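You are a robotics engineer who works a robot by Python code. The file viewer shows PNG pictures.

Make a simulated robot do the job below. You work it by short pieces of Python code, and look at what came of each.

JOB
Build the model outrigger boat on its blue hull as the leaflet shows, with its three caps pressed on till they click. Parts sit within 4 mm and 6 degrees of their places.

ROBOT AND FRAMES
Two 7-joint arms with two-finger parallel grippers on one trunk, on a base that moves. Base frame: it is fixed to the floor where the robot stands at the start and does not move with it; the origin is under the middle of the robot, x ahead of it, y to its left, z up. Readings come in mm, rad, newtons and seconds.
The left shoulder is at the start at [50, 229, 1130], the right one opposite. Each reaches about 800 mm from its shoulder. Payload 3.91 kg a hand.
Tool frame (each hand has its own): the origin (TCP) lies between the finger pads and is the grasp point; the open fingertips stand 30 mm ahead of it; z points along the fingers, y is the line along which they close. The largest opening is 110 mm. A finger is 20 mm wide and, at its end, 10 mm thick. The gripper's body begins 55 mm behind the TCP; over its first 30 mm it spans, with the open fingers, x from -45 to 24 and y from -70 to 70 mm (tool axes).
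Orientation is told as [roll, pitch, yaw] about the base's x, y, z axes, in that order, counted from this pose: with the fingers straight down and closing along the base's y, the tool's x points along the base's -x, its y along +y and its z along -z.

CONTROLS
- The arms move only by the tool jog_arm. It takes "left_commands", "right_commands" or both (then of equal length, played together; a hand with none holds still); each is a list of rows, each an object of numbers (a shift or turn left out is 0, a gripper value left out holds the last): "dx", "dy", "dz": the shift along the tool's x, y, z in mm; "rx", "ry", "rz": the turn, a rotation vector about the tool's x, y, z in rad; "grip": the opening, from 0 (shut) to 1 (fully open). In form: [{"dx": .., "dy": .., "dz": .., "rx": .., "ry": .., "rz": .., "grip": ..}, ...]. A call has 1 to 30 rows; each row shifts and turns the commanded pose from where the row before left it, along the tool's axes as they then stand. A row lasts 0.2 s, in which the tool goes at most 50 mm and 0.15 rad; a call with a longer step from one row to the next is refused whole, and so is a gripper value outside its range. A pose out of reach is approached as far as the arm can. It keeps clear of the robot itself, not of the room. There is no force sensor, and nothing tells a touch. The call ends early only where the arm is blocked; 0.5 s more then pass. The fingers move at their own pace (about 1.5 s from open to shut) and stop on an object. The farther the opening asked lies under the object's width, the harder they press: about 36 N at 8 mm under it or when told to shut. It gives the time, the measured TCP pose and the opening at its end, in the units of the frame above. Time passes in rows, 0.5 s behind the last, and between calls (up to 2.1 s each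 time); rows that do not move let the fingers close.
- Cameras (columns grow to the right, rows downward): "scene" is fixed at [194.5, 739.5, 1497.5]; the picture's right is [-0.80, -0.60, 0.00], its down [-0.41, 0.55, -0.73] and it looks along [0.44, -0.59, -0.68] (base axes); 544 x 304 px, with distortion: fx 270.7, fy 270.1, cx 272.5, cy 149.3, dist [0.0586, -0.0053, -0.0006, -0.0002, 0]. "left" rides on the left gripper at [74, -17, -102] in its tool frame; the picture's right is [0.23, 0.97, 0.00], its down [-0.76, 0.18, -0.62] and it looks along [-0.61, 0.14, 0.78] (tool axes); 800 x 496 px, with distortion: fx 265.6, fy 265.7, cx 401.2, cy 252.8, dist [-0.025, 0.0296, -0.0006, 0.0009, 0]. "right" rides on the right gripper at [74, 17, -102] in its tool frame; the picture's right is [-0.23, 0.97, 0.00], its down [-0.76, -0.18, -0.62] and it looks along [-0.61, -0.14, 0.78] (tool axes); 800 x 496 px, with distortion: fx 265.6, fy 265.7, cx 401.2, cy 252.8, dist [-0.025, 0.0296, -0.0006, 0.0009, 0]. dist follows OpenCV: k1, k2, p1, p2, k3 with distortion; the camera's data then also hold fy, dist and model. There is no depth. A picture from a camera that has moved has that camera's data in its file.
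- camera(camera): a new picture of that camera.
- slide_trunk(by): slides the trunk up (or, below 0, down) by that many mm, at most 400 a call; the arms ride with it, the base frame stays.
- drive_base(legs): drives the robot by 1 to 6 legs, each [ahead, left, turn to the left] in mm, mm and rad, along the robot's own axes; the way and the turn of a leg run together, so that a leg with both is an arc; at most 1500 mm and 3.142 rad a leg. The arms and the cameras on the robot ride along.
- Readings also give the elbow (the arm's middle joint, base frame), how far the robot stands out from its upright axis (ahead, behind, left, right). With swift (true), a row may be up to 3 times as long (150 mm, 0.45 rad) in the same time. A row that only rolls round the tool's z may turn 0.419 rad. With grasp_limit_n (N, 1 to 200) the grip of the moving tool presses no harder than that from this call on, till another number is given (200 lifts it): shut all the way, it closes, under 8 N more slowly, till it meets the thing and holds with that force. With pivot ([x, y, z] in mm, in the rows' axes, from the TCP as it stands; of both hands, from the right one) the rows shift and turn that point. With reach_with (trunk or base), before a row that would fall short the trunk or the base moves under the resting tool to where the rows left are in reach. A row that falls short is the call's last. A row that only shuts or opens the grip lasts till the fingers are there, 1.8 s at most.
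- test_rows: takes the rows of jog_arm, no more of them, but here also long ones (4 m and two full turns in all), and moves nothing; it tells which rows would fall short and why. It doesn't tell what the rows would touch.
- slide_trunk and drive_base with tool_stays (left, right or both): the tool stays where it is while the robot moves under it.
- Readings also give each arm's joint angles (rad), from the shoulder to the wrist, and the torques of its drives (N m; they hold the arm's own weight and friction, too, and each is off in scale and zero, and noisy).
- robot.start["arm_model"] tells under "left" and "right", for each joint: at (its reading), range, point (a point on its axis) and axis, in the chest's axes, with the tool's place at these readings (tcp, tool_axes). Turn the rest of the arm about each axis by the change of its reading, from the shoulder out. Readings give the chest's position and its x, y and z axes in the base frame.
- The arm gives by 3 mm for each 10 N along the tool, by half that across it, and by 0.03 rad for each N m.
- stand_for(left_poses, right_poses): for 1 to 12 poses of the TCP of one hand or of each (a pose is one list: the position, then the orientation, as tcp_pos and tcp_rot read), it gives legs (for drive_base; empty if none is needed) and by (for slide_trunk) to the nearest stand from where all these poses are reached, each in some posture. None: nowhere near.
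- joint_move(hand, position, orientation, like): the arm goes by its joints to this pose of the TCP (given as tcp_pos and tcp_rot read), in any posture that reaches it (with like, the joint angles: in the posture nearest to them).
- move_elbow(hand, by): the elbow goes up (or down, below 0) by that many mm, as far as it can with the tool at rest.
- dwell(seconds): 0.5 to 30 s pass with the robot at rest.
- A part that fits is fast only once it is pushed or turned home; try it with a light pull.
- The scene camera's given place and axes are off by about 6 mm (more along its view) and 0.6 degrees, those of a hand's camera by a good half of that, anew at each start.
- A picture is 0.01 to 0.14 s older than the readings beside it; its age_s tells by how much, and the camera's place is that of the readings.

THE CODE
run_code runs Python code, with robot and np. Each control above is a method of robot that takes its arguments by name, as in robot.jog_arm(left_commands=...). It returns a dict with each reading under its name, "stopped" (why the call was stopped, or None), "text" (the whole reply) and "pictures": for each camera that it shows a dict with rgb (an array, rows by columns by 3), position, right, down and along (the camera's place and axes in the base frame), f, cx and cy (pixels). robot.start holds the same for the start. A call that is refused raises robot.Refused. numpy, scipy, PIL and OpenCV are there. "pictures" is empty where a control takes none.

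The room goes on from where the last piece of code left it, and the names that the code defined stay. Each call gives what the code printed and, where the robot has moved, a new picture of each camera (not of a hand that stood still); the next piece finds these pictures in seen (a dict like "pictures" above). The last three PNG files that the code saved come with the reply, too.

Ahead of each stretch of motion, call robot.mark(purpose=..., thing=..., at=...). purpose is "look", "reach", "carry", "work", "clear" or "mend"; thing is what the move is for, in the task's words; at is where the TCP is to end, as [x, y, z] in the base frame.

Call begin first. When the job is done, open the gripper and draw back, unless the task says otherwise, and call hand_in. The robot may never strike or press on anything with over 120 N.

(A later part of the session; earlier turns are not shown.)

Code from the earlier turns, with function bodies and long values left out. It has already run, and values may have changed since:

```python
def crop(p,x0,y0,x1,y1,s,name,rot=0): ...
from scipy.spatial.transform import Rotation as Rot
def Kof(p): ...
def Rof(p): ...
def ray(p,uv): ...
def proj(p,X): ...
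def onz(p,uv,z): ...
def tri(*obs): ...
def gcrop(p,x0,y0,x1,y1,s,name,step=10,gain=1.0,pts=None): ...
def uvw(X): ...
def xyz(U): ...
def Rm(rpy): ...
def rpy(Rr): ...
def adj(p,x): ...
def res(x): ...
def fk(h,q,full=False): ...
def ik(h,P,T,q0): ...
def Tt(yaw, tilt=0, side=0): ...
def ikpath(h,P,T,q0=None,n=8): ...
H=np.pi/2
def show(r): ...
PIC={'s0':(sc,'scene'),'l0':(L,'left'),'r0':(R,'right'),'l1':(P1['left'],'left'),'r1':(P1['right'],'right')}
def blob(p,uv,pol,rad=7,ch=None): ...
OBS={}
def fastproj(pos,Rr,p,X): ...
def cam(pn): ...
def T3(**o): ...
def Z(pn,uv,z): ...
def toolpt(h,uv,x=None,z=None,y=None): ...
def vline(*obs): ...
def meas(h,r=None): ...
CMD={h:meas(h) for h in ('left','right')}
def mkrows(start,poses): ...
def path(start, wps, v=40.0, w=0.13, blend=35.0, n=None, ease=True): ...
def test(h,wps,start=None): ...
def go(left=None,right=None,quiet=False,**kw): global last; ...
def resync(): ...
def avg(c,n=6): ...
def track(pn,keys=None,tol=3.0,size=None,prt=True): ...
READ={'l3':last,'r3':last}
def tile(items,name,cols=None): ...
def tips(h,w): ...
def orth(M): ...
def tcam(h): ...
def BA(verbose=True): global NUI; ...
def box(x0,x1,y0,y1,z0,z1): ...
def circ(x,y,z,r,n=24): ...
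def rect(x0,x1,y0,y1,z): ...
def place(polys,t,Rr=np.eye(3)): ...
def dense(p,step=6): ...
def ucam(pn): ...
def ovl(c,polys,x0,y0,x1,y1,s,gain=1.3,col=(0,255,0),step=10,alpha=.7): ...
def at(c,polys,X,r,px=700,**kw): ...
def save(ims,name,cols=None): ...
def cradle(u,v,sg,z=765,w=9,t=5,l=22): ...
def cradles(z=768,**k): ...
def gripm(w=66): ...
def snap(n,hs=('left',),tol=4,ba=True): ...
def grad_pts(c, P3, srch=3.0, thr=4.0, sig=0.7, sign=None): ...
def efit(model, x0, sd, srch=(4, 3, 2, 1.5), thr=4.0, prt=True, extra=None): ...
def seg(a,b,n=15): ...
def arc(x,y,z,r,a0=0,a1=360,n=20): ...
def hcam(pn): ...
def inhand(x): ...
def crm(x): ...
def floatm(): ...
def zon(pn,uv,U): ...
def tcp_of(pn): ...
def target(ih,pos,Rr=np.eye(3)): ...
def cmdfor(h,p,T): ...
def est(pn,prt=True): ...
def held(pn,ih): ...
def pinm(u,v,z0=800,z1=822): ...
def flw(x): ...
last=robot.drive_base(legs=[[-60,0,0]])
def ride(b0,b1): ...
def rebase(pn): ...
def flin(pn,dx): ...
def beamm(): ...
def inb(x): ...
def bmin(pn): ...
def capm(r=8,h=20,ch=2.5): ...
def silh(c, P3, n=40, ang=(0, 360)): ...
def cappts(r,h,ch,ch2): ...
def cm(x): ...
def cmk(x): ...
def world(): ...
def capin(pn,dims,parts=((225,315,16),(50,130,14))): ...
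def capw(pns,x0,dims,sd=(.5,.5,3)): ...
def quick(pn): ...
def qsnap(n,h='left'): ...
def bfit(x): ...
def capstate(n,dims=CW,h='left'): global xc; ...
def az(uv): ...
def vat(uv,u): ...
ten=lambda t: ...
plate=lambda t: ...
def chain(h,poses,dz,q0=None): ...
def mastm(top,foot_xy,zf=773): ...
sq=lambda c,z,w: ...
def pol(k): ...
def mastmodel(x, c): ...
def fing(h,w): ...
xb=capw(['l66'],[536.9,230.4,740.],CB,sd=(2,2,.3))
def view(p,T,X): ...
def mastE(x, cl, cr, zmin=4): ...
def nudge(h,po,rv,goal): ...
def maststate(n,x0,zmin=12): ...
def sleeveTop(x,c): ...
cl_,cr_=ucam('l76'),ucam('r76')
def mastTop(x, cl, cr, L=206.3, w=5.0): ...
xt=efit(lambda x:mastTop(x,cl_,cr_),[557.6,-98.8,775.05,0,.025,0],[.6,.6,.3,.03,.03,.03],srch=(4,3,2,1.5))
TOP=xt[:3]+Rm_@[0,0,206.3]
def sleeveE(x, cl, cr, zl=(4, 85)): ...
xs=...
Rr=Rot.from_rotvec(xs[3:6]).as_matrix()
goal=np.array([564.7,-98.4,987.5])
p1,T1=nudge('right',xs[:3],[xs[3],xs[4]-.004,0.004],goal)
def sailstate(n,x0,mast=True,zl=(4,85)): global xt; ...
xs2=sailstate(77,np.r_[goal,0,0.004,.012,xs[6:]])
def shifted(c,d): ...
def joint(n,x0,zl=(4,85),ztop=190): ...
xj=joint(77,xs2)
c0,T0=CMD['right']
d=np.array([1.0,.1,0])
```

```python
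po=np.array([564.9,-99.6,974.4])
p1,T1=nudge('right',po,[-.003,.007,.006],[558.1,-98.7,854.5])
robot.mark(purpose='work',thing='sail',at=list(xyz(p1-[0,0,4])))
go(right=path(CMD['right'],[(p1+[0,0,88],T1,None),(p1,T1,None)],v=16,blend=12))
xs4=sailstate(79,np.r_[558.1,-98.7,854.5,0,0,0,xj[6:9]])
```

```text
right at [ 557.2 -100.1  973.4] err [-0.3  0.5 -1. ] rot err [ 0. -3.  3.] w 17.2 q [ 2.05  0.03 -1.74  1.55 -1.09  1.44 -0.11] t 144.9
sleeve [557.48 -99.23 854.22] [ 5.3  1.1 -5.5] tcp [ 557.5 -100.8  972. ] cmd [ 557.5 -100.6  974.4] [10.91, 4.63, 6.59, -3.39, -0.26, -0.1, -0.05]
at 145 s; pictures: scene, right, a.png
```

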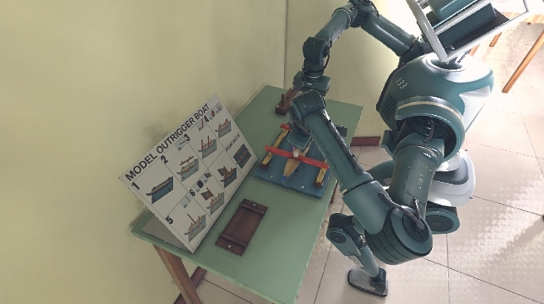

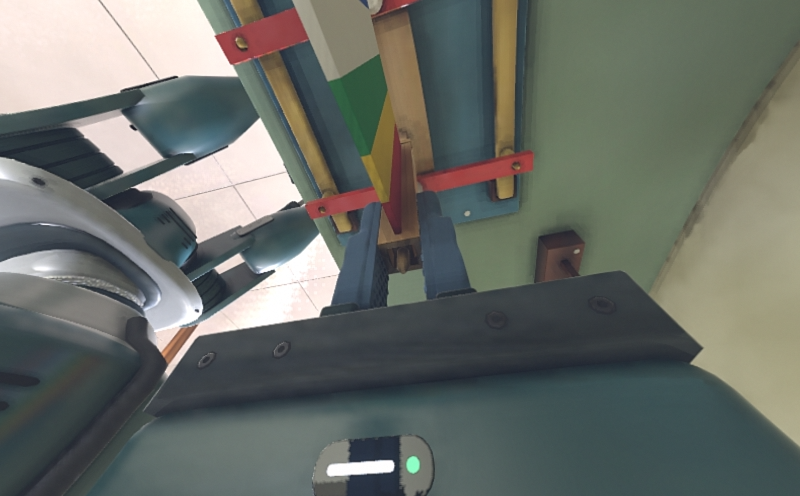

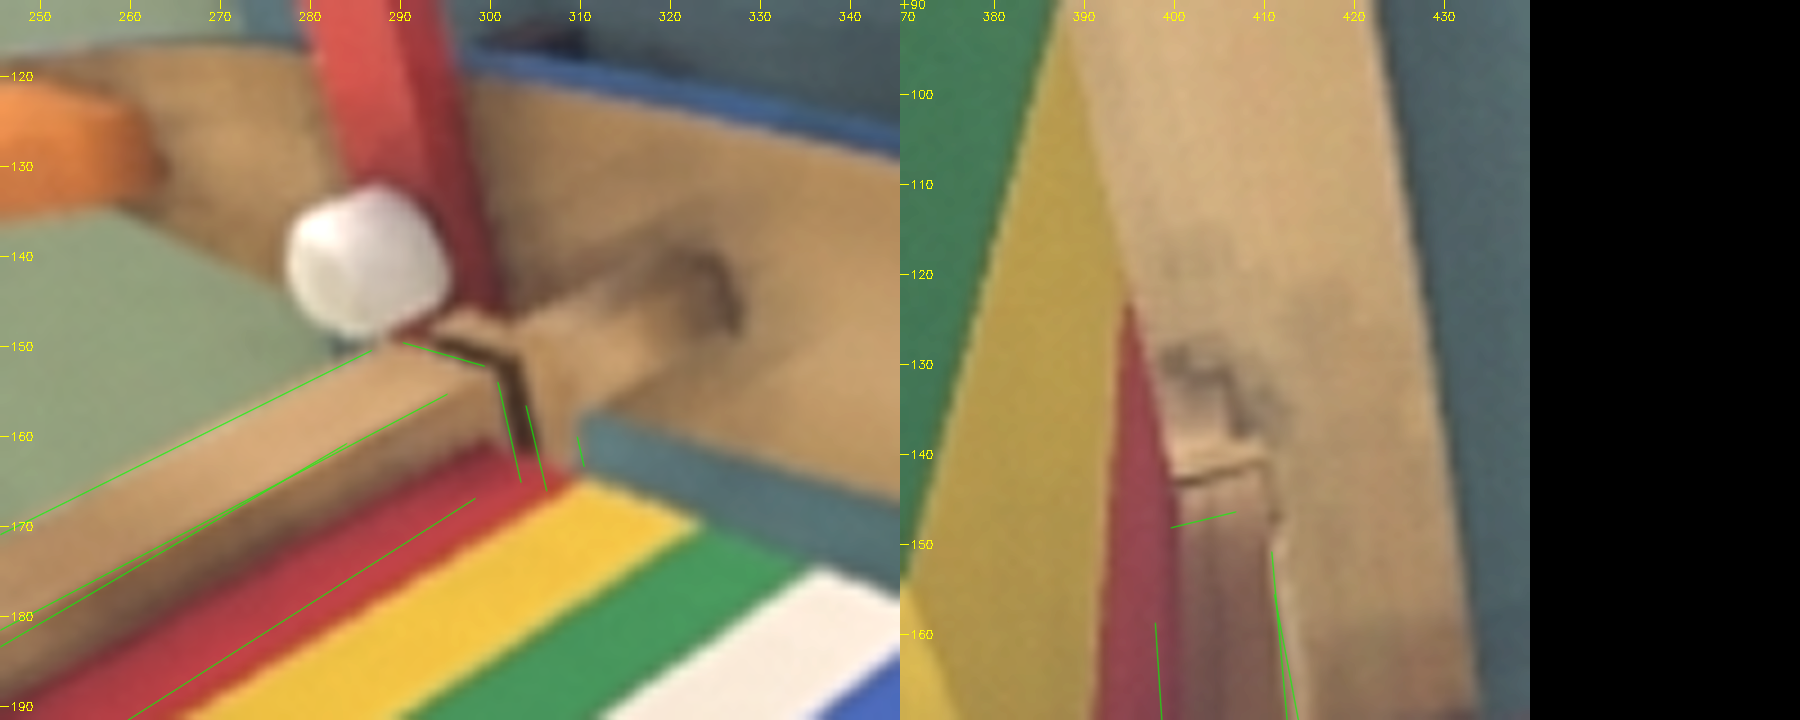

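```python
c0,T0=CMD['right']
go(right=[(c0+[.3,0,-2.8],T0,None),(c0+[.4,0,-5],T0,None)])
xs5=sailstate(80,np.r_[xs4[:3]+[0,0,-3.3],xs4[3:9]])
PR=np.array([556,-235,1005.]); TPR=Tt(-H,0,1.2)
print(test('right',[(CMD['right'][0]+[0,-40,10],Tt(-H,0,.3)),(PR,TPR)]))
chain('right',[('obs',PR,TPR)],0)
for y in (-1.0,-1.15,-1.3):
    print(y,test('left',[((505,60,1070),Tt(-.6,0,-.2)),((558,-92,1060),Tt(y)),((558,-92,1005),Tt(y))]))
    chain('left',[('h',(558,-92,1060),Tt(y)),('p',(558,-92,1010),Tt(y))],0)
```

```text
right at [ 559.2 -101.   969.6] err [ 1.3 -0.4  0.2] rot err [-1. -3.  3.] w 17.2 q [ 2.04  0.03 -1.74  1.56 -1.09  1.43 -0.11] t 145.5
sleeve [558.73 -99.32 848.8 ] [  7.8  -0.7 -13.8] tcp [ 558.8 -100.6  967.5] cmd [ 557.9 -100.6  969.4] [10.83, 4.8, 6.6, -2.85, -0.26, -0.15, -0.01]
every row is in reach
   obs [ 1.44  1.05 -1.35  2.14 -0.81  0.69 -0.82] e 0.0 elbow [ 399. -666. 1036.]
-1.0 left hand would fall short: row 2, 3 (row 2: the arm would meet the other arm; short by 70.0 mm and 0.192 rad; the last pose is in reach with the trunk moved by -250.0 mm; with reach_with the robot looks for a place from which the rows are in reach)
   h [ 1.9   0.5  -1.32  1.8   1.96 -1.89  0.4 ] e 0.0 elbow [ 492.  184. 1149.]
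   p [ 1.81  0.53 -1.37  1.9   1.88 -1.8   0.42] e 0.0 elbow [ 495.  192. 1125.]
-1.15 left hand would fall short: row 2, 3 (row 2: the arm would meet the other arm; short by 71.0 mm and 0.244 rad; the last pose is in reach with the trunk moved by -250.0 mm; with reach_with the robot looks for a place from which the rows are in reach)
   h [ 1.89  0.5  -1.31  1.8   1.96 -1.9   0.25] e 0.0 elbow [ 493.  183. 1147.]
   p [ 1.8   0.53 -1.36  1.9   1.87 -1.81  0.27] e 0.0 elbow [ 496.  192. 1122.]
-1.3 left hand would fall short: row 2, 3 (row 2: the arm would meet the other arm; short by 71.0 mm and 0.332 rad; the last pose is in reach with the trunk moved by -250.0 mm; with reach_with the robot looks for a place from which the rows are in reach)
   h [ 1.88  0.5  -1.29  1.8   1.95 -1.9   0.11] e 0.0 elbow [ 494.  182. 1145.]
   p [ 1.79  0.53 -1.35  1.9   1.87 -1.82  0.12] e 0.0 elbow [ 497.  191. 1120.]
at 146 s; pictures: scene, right, a.png
```

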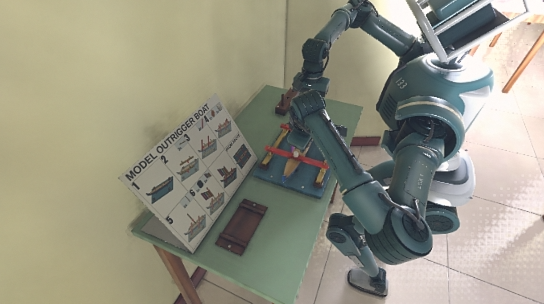

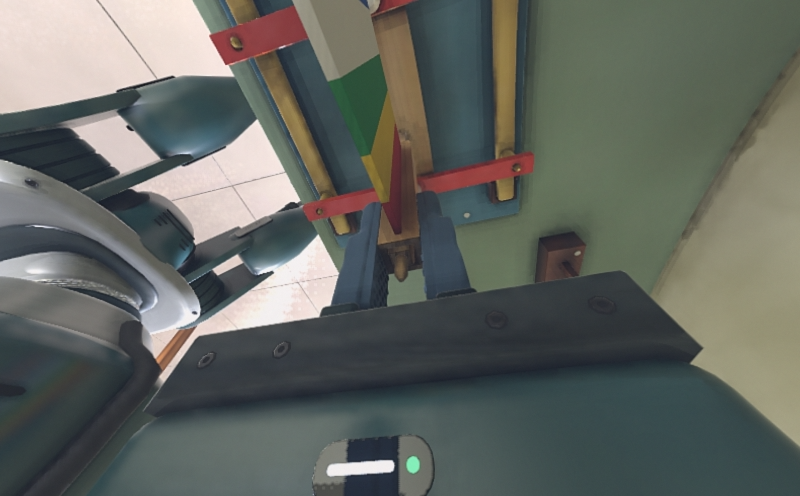

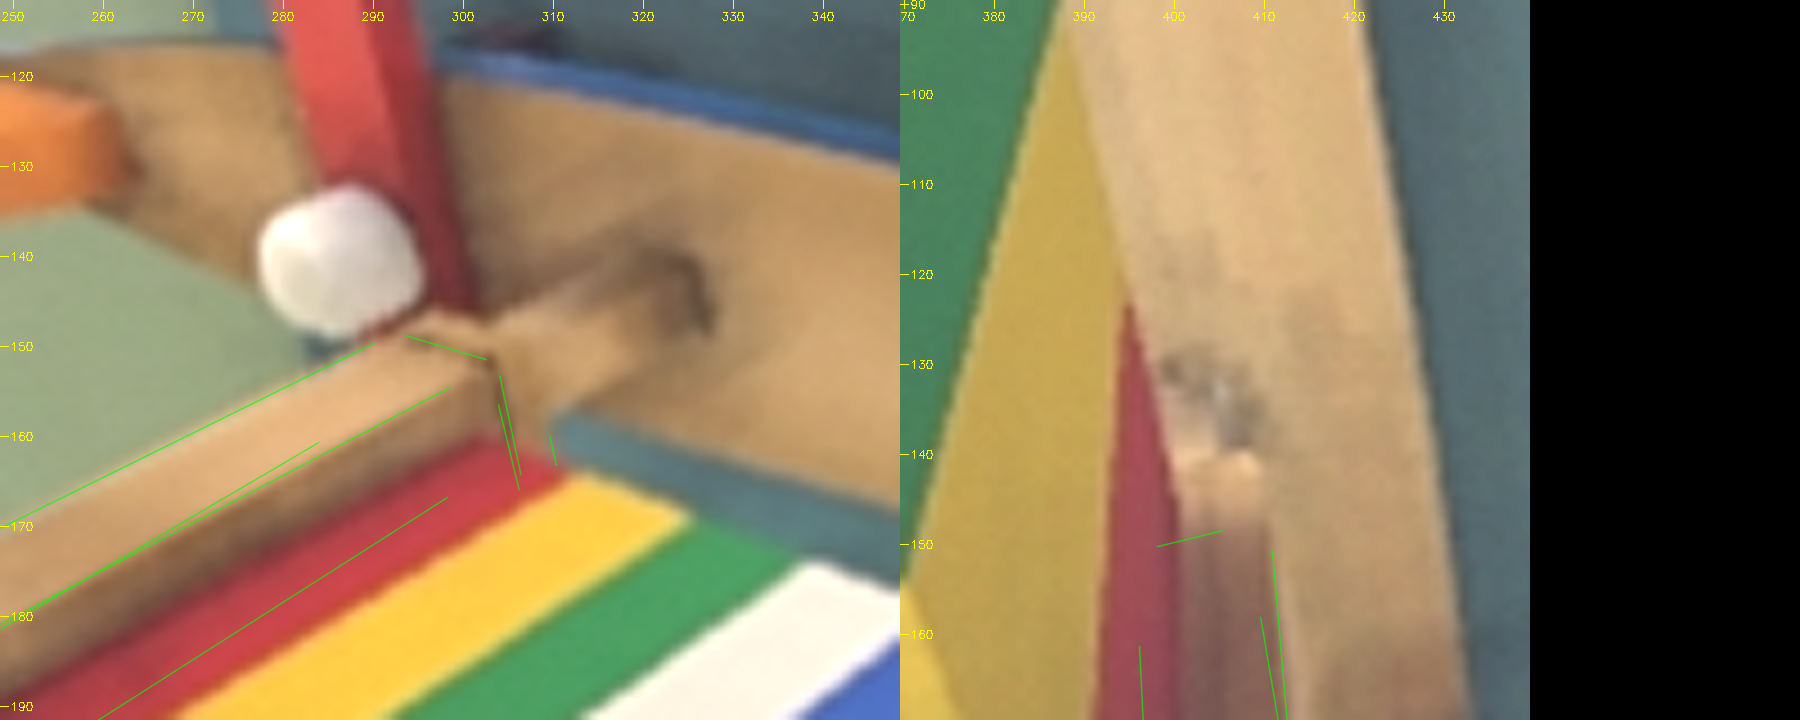

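```python
c0,T0=CMD['right']
robot.mark(purpose='clear',thing='sail',at=list(xyz(PR)))
go(right=[(c0+[0,0,.7],T0,.41)],quiet=True)
go(right=path(CMD['right'],[(c0+[0,-45,14],Tt(-H,0,.25),None),(PR,TPR,None)],v=30,w=.14))
snap(81,('left','right'))
est('l81');est('r81')
```

```text
right at [ 556.5 -236.5 1004.1] err [ 0.5 -1.5 -0.9] rot err [-3.  0. -3.] w 45.5 q [ 1.44  1.05 -1.35  2.14 -0.82  0.69 -0.82] t 148.6
l81 {'screw_nl': [0.4, 0.4], 'screw_fl': [0.3, 0.3], 'rack_l': [1.0, 0.5], 'rack_r': [0.4, 0.3], 'screw_nr': [0.3, 0.4]}
r81 {'screw_nl': [-0.4, 0.9], 'screw_fl': [-0.7, 0.7], 'rack_r': [-0.8, 0.9]}
offset by camera [1.55 0.03 0.66] [-3.6  4.8  1. ] by reading [ 0.25 -0.52  0.  ] [-4.7  4.1  0.1]
offset by camera [-0.39 -0.44 -1.18] [-1.4 -1.2 -4.8] by reading [ 0.45 -1.54 -0.9 ] [-3.   0.  -3.1]
at 149 s; pictures: scene, right
```

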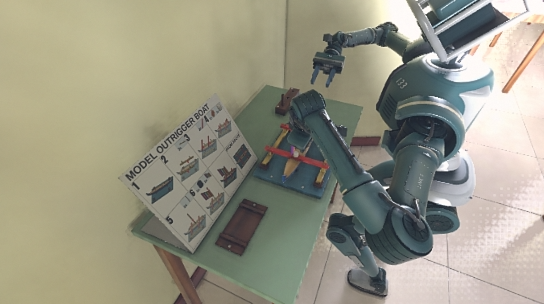

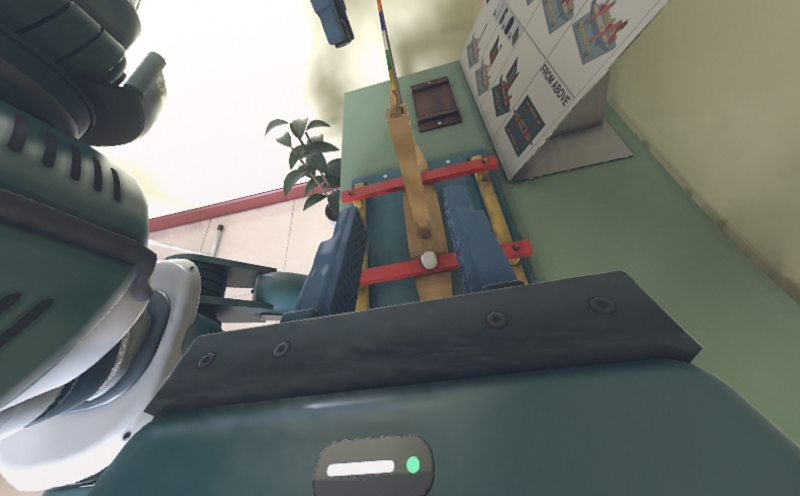

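```python
save([ovl('r81',[],372,75,425,135,14,gain=1.6),ovl('l81',[],175,195,240,255,14,gain=1.1)],'a.png')
save([ovl('l81',[],360,180,440,260,11,gain=1.8)],'b.png')
save(PIC['l81'][0]['rgb'],'c.png')
```

```text
at 149 s; pictures: a.png, b.png, c.png
```

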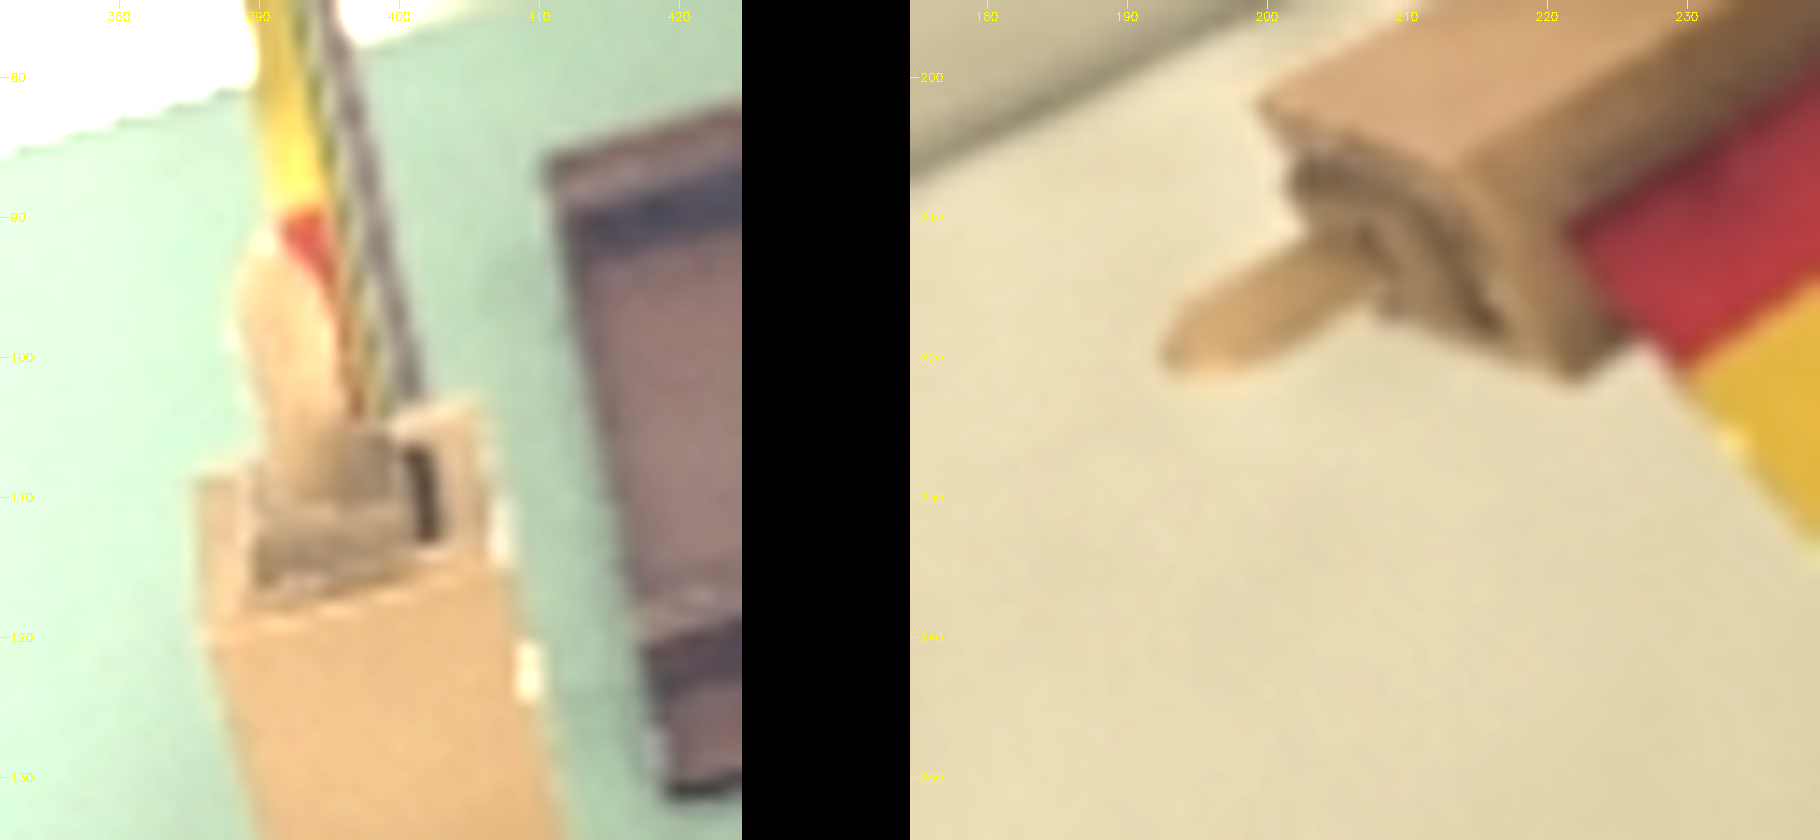

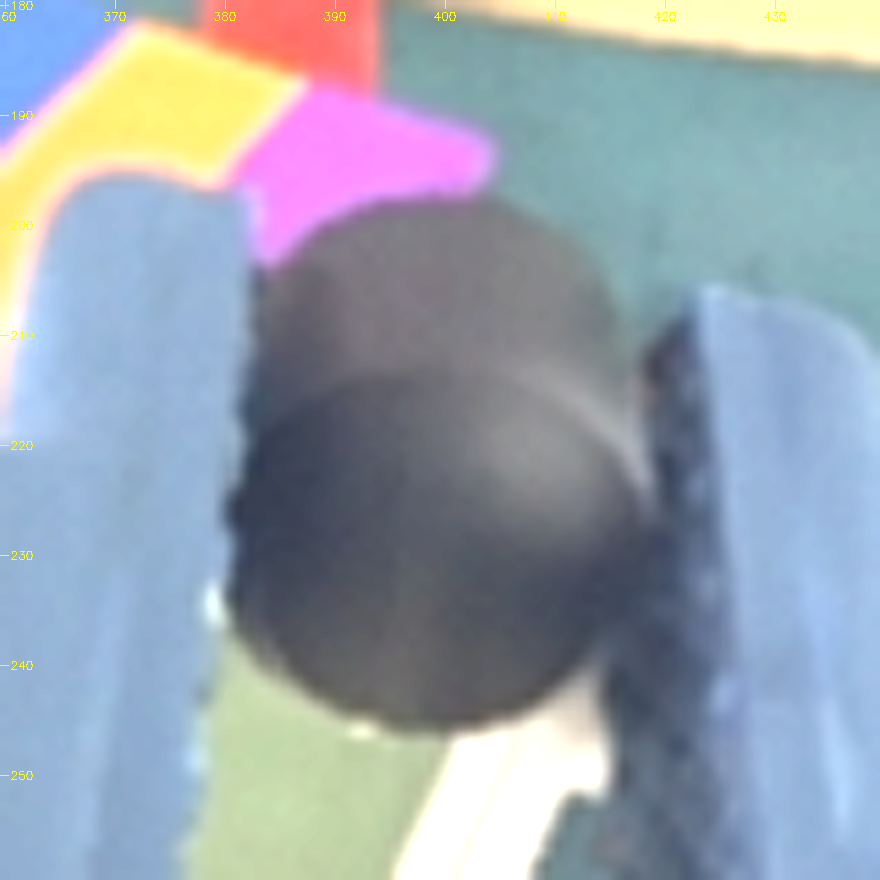

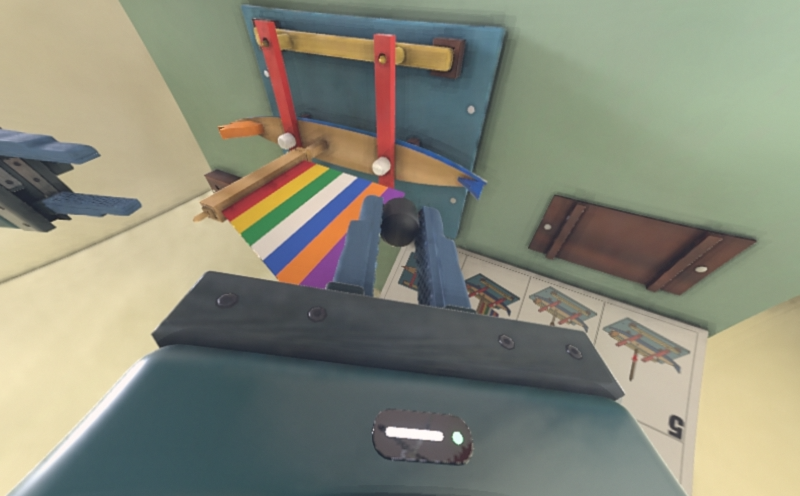

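```python
print('tip',T3(l81=(193,220.2),r81=(390.8,91.5)))
print('sleeve corners',T3(l81=(199.2,201.8),r81=(386,120.3)),T3(l81=(213.7,206.5),r81=(385.3,108.8)),T3(l81=(222,222),r81=(405.7,102.8)))
print('pin centre',T3(l81=(199,216.5),r81=(392.3,99)))
# cloth's top far corner
CB=(11.,21.9,4.2,2.5)
hc=hcam('l81')
def capin2(pn,parts=((215,325,20),(50,130,16))):
    hc=hcam(pn)
    def m(x):
        P=cappts(x[6],x[7],4.2,2.5); t,Rr=inb(x); Q=P@Rr.T+t
        return [(hc,silh(hc,Q,n,(a,b))) for a,b,n in parts]
    return m
xcb=efit(capin2('l81'),[0.3,0,33.8,0,0,0,11,21.9],[2,.5,.7,.003,.01,.001,.2,1],srch=(3,2,1.5))
t_,R_=inb(xcb); save(ovl(hc,place(capm(xcb[6],xcb[7],4.2),t_,R_),360,180,440,260,11,gain=1.8),'a.png')
print(tcp_of('l67'), xb)
```

```text
tip (array([557.8, -89.8, 994.4]), [0.5, 0.5])
sleeve corners (array([549.7, -98.4, 978.4]), [0.3, 0.3]) (array([549.7, -80.7, 977.3]), [0.1, 0.1]) (array([567.4, -80.8, 977.6]), [0.2, 0.2])
pin centre (array([557.5, -90. , 988.6]), [0.5, 0.5])
fit [-0.055  0.356 33.943 -0.     0.    -0.    10.755 21.574] 
 sd [0.397 0.132 0.663 0.003 0.01  0.001 0.144 0.48 ]
 res [(19, 20, 0.34), (16, 16, 0.13)]
(array([537.208, 230.513, 773.676]), array([[-1.   , -0.001, -0.   ],
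       [-0.001,  1.   , -0.   ],
       [ 0.   , -0.   , -1.   ]])) [536.63  230.611 740.269]
at 149 s; pictures: a.png
```

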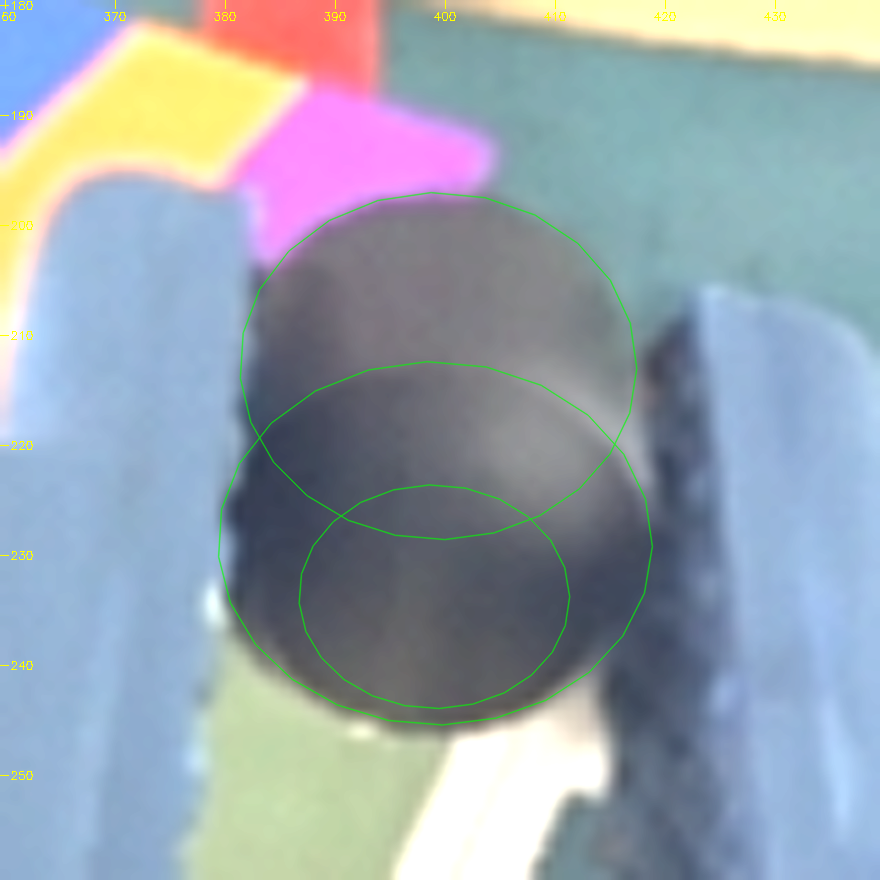

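```python
AX=np.array([0,.041,1.]); AX/=np.linalg.norm(AX); TIP=np.array([557.7,-89.8,994.4])
TC=Tt(-1.2,0,-.041); ihb=np.array([0,.35,33.9])
tcp_goal=lambda capbottom: np.array(capbottom,float)-TC@ihb
hv=tcp_goal(TIP+AX*9)-[1.2,0,.7]
pl=path(CMD['left'],[((503,65,1062),Tt(-.55,.05,-.25),None),(hv+AX*24,TC,None),(hv,TC,None)],v=32,blend=22)
# clearance to the cloth and mast
cloth=np.array([(558,-81+s*143,z) for s in np.linspace(0,1,30) for z in np.linspace(850,974+s*50,25)])
def dbox(Q,lo,hi): return np.linalg.norm(np.maximum(np.maximum(np.array(lo)-Q,Q-np.array(hi)),0),axis=1).min()
print([ (round(dbox((cloth-p)@T,(-45,-70,-110),(24,70,-55))),round(dbox((cloth-p)@T,(-11,-28,-55),(11,28,34))),round(dbox((cloth-p)@T,(45,-50,-135),(105,15,-75)))) for p,T,g in pl])
tx=robot.test_rows(left_commands=mkrows(CMD['left'],pl))['text']; print(tx); assert 'every row' in tx
robot.mark(purpose='carry',thing='black cap',at=list(xyz(hv)))
go(left=pl)
snap(82,('left','right'))
est('l82');est('r82')
save([ovl('r82',[],360,40,430,135,9,gain=1.5),ovl('l82',[],355,150,445,255,8,gain=1.5)],'a.png')
```

```text
[(65, 51, 140), (73, 47, 140), (83, 40, 142), (91, 28, 140), (87, 19, 128), (83, 19, 118), (85, 22, 116), (100, 29, 116), (116, 41, 115), (113, 36, 107), (102, 25, 97)]
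every row is in reach
left at [ 556.7  -87.4 1037.5] err [0.5 0.8 0.9] rot err [-3.  0.  5.] w 21.4 q [ 1.88  0.56 -1.37  1.87  1.95 -1.79  0.19] t 151.3
l82 {'screw_nr': [-1.2, 0.2]}
r82 {'screw_nl': [-0.5, 0.5], 'screw_fl': [-1.0, 0.7], 'rack_r': [-0.6, 0.8]}
offset by camera [ 0.73 -0.24  1.11] [-2.2  2.   2.9] by reading [0.54 0.8  0.93] [-3.   0.   4.8]
offset by camera [ 0.02  0.75 -0.38] [-4.1  1.2 -2.8] by reading [ 0.02 -0.31  1.4 ] [-5.   0.7 -1.2]
at 151 s; pictures: scene, left, a.png
```

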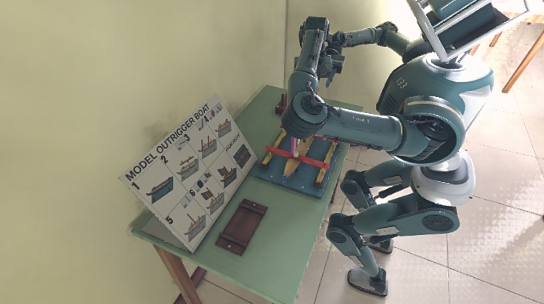

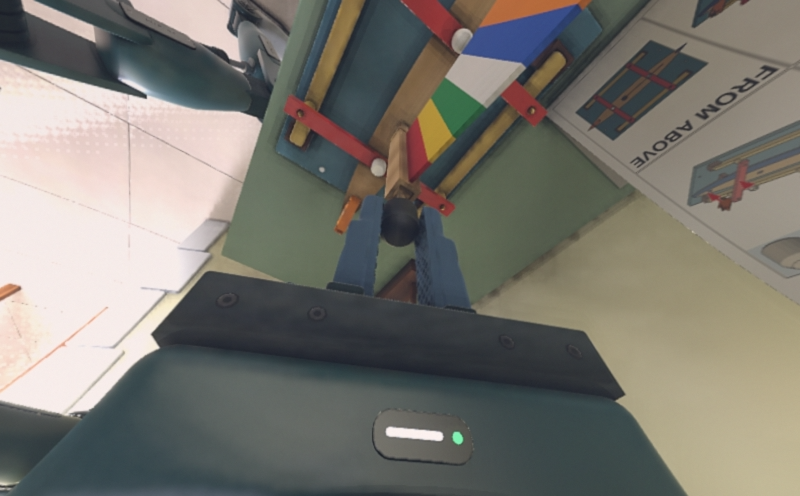

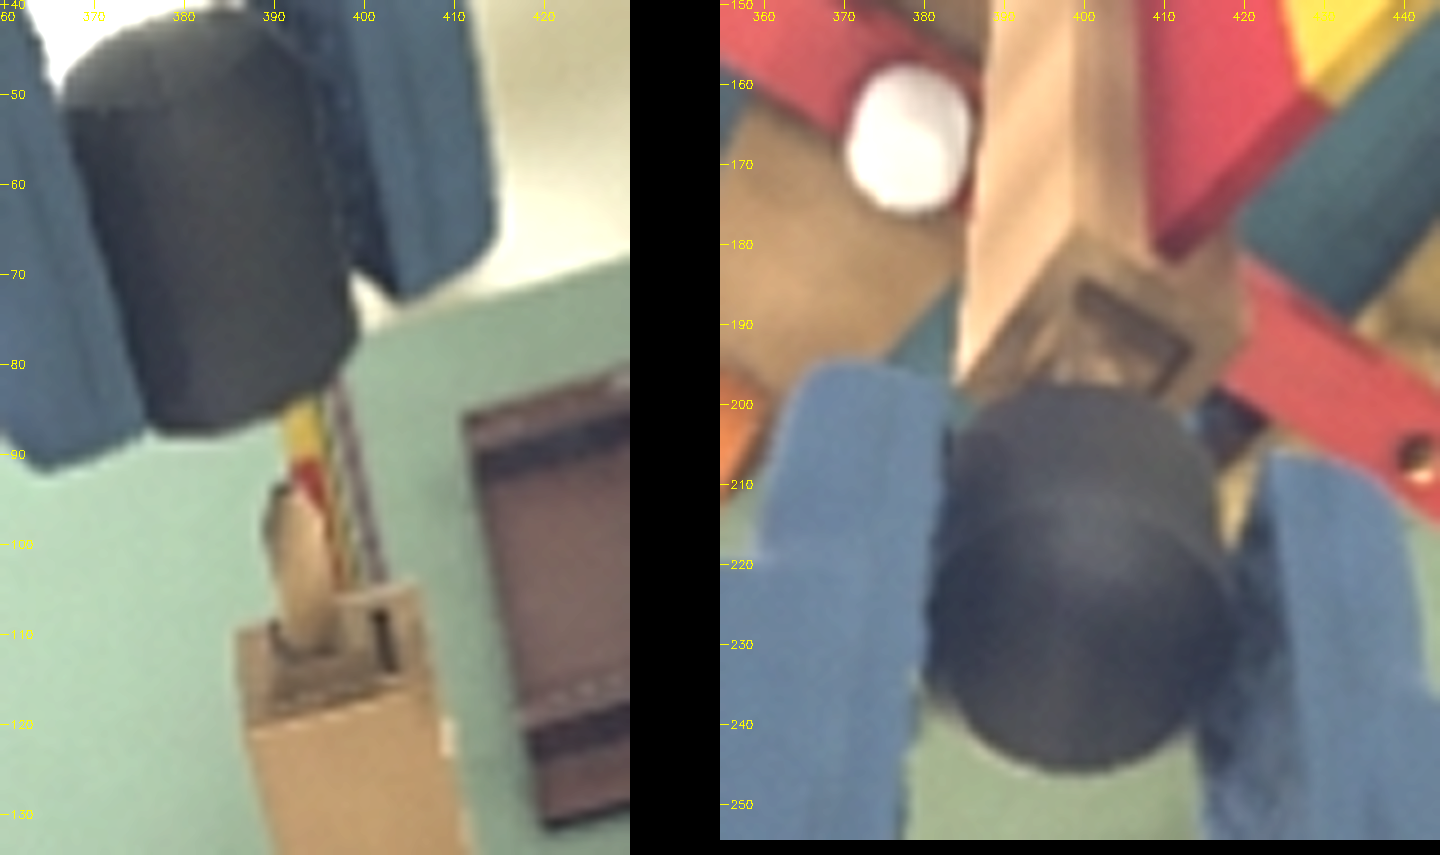

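```python
def rigP(x):
    # x: sleeve top centre(3), rotvec(3), pin base centre(3), pin radius
    Rr=Rot.from_rotvec(x[3:6]).as_matrix(); return lambda a,b,z,w=8.93: x[:3]+Rr@[a*w,b*w,z]
def pinpts(x): 
    Rr=Rot.from_rotvec([-.041,0,0]).as_matrix(); r=x[9]
    return np.vstack([arc(0,0,1,r,n=33),arc(0,0,x[10]-3,r,n=33),arc(0,0,x[10],r*.35,n=33)])@Rr.T+x[6:9]
def rigE(x,pn,d=np.zeros(3),pin=True):
    P=rigP(x); c=ucam(pn)
    if pn=='l81': E=[seg(P(-1,-1,-3),P(-1,-1,-90),20),seg(P(-1,1,-6),P(-1,1,-90),20),seg(P(-1,-.9,0),P(-1,-.5,0),3),seg(P(1,.2,0),P(1,.9,0),4),seg(P(-.9,-1,0),P(-.6,-1,0),3),seg(P(1,1,-.5),P(1,1,-3),3)]
    elif pn[0]=='r': E=[seg(P(-1,-1,-3),P(-1,-1,-35),12),seg(P(1,-1,-14),P(1,-1,-60),12),seg(P(-.8,-1,0),P(.8,-1,0),8),seg(P(-1,-.7,0),P(-1,.7,0),5),seg(P(.5,1,0),P(.9,1,0),3)]
    else: E=[seg(P(-1,-1,-3),P(-1,-1,-100),20),seg(P(-1,1,-5),P(-1,1,-100),20),seg(P(-1,-.85,0),P(-1,.85,0),10),seg(P(1,1,-.5),P(1,1,-4),3)]
    if pin and pn in('l81',): E+=[silh(c,pinpts(x),24,(60,250))]
    if pin and pn[0]=='r': E+=[silh(c,pinpts(x),10,(165,255))]
    return [(c,Q-d) for Q in E]
x0=[558.6,-89.6,977.8,-.054,0,0,557.8,-90.4,981.2,3,13.2]
def m(x): return rigE(x,'l81')+rigE(x,'r81',x[11:14])+rigE(x,'r82',x[14:17])+rigE(x,'l82',x[17:20])
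xr=efit(m,np.r_[x0,np.zeros(9)],[1,1,1,.02,.02,.03,1,1,.3,.3,1]+[.4]*6+[1.]*3,srch=(3,2,1.5,1.5))
ims=[]
for pn,d,bx in (('l81',np.zeros(3),(180,180,250,240)),('r81',xr[11:14],(365,80,435,140)),('r82',xr[14:17],(365,80,435,140)),('l82',xr[17:20],(365,150,435,210))):
    ims.append(ovl(pn,[q for c,q in rigE(xr,pn,d)],*bx,11,gain=1.4))
save(ims,'a.png',2)
```

```text
fit [558.294 -89.741 977.994  -0.063  -0.002  -0.01  557.651 -90.636 981.156   2.494  12.819  -0.098  -0.029  -0.078  -0.286  -0.245  -0.272  -0.604   1.189
  -0.247] 
 sd [0.161 0.268 0.154 0.007 0.004 0.006 0.221 0.363 0.287 0.091 0.337 0.157 0.355 0.286 0.158 0.353 0.287 0.228 0.406 0.814]
 res [(20, 20, 0.36), (20, 20, 0.12), (2, 3, 0.63), (4, 4, 0.25), (3, 3, 0.11), (3, 3, 0.1), (24, 24, 0.16), (12, 12, 0.11), (11, 12, 0.36), (6, 8, 0.14), (5, 5, 0.12), (2, 3, 0.69), (9, 10, 0.1), (12, 12, 0.12), (9, 12, 0.4), (7, 8, 0.12), (5, 5, 0.12), (2, 3, 0.69), (10, 10, 0.16), (18, 20, 0.14), (20, 20, 0.12), (10, 10, 0.19), (3, 3, 0.09)]
at 151 s; pictures: a.png
```

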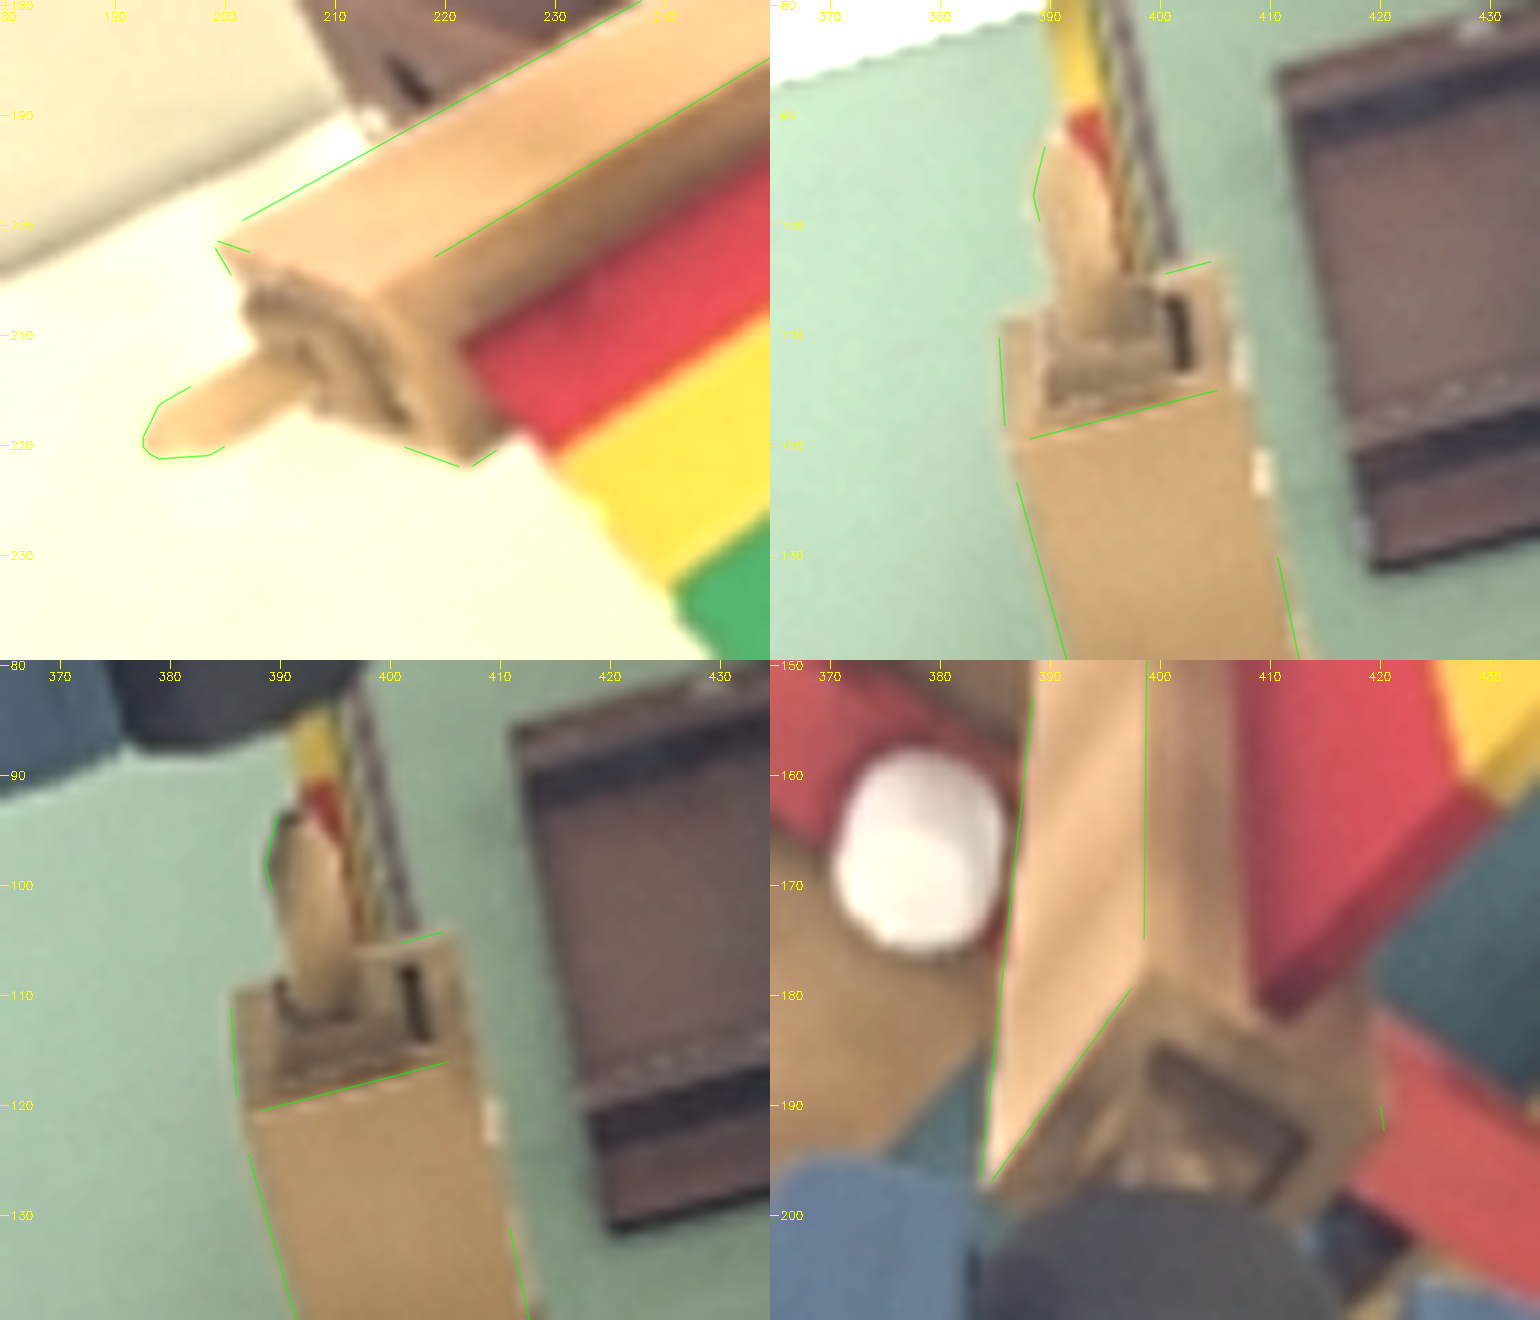

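```python
CB=(10.8,21.6,4.2,2.5); PC=cappts(*CB)
def capfit(n,cap0,sleeve=True,show=True):
    pl,pr='l%d'%n,'r%d'%n; cl_,cr_=ucam(pl),ucam(pr); p,T=tcp_of(pl); Rc=T@TC.T@Rot.from_rotvec([-.041,0,0]).as_matrix()
    def m(x):
        Q=PC@Rc.T+x[:3]; dl,dr=x[3:6],x[6:9]
        E=[(cl_,silh(cl_,Q-dl,20,(215,325))),(cl_,silh(cl_,Q-dl,16,(50,130))),(cr_,silh(cr_,Q-dr,16,(35,108))),(cr_,silh(cr_,Q-dr,8,(232,275)))]
        if sleeve: E+=rigE(xr,pl,dl,False)[:2]+rigE(xr,pr,dr,False)[:3]
        if sleeve>1: E+=rigE(xr,pl,dl,False)[2:]+rigE(xr,pr,dr,True)[3:]
        return E
    x=efit(m,np.r_[cap0,-.4,.8,-.2,-.2,-.2,-.2],[1.5,1.5,2,1,1,1,.5,.5,.5],srch=(3,2,1.5,1.5),prt=False)
    base=xr[6:9]; rel=x[:3]-base; h=rel@AX
    print('cap',x[:3].round(2),'above shoulder %.2f'%h,'lateral',(rel-h*AX).round(2),'dl',x[3:6].round(2),'dr',x[6:9].round(2),'in hand',(T.T@(x[:3]-x[3:6]-p)).round(2))
    if show:
        E=m(x); uv=proj(cr_,x[:3])[0]
        save([ovl(pr,[q for c,q in E if c is cr_],uv[0]-35,uv[1]-50,uv[0]+35,uv[1]+45,9,gain=1.5),ovl(pl,[q for c,q in E if c is cl_],355,150,445,255,8,gain=1.5)],'a.png')
    return x
p,T=tcp_of('l82'); print(p+T@ihb+xr[17:20])
xk=capfit(82,p+T@ihb+xr[17:20],2)
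```

```text
[ 556.564  -88.56  1003.557]
cap [ 556.41  -88.38 1003.8 ] above shoulder 22.71 lateral [-1.25  1.33 -0.05] dl [-0.93  1.74  0.56] dr [-0.26 -0.42 -0.19] in hand [-0.38  0.39 34.48]
at 151 s; pictures: a.png
```

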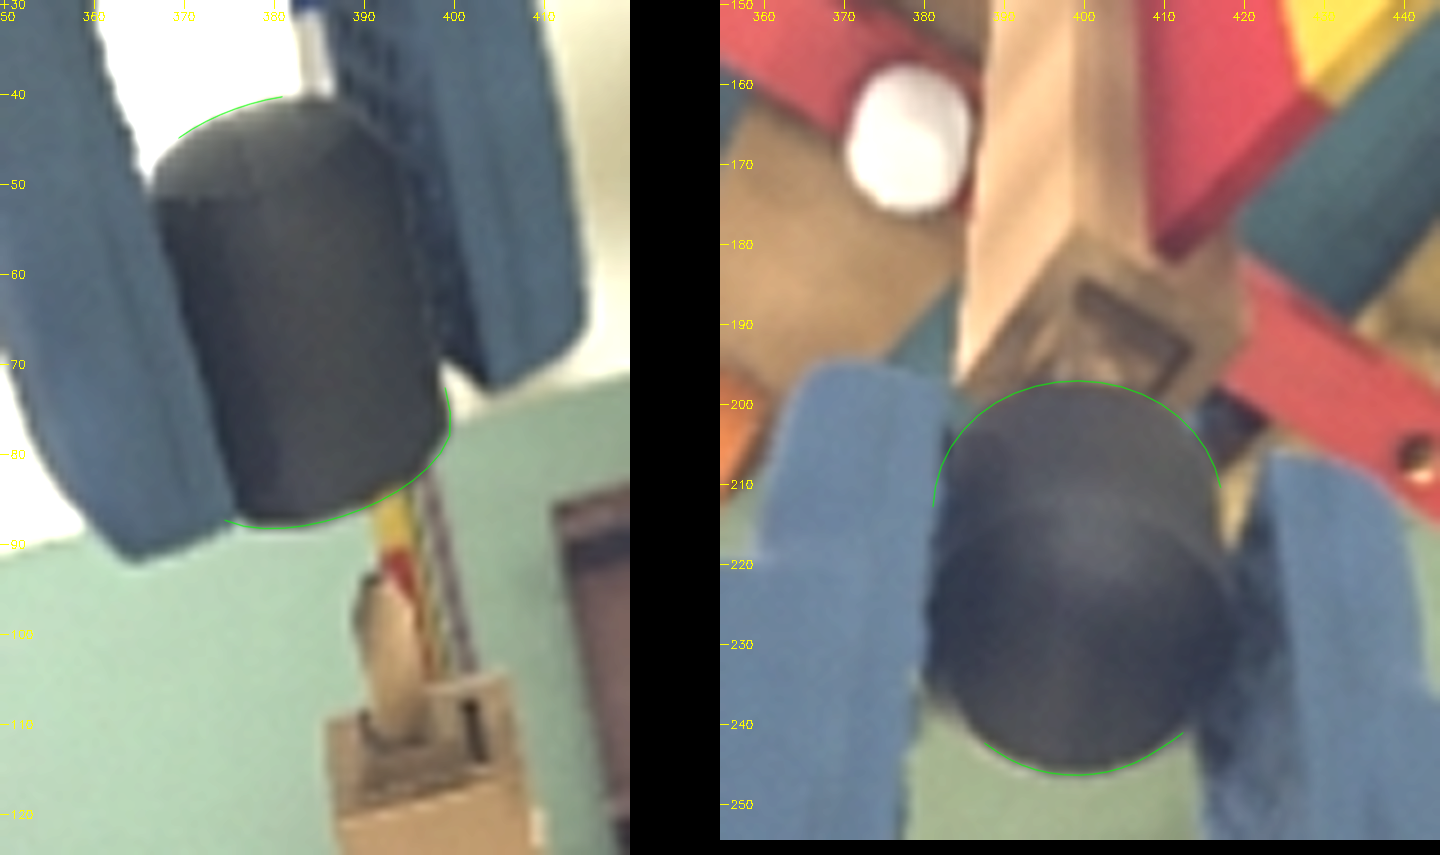

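```python
c0,T0=CMD['left']; d=np.array([1.25,-1.45,0])
go(left=[(c0+d*k-AX*z,T0,None) for k,z in ((.7,2.5),(1,6),(1,9.5),(1,12),(1,14.5))])
qsnap(83,'left');qsnap(83,'right')
xk2=capfit(83,xk[:3]+d-AX*14.5,1); print(READ['l82']['left_joint torques'],last['left_joint torques'])
```

```text
left at [ 557.5  -88.6 1023.6] err [0.  1.6 1.5] rot err [-3.  0.  5.] w 21.4 q [ 1.86  0.56 -1.38  1.89  1.92 -1.77  0.2 ] t 152.6
cap [557.51 -89.71 989.51] above shoulder 8.39 lateral [-0.14  0.58 -0.02] dl [-1.19  0.74 -1.05] dr [-0.52 -0.47 -0.12] in hand [ 0.25  0.22 33.74]
[13.67, -1.17, 8.24, -2.94, 0.12, 0.11, 0.01] [12.73, -1.1, 7.72, -2.51, 0.08, 0.25, -0.01]
at 153 s; pictures: scene, left, a.png
```

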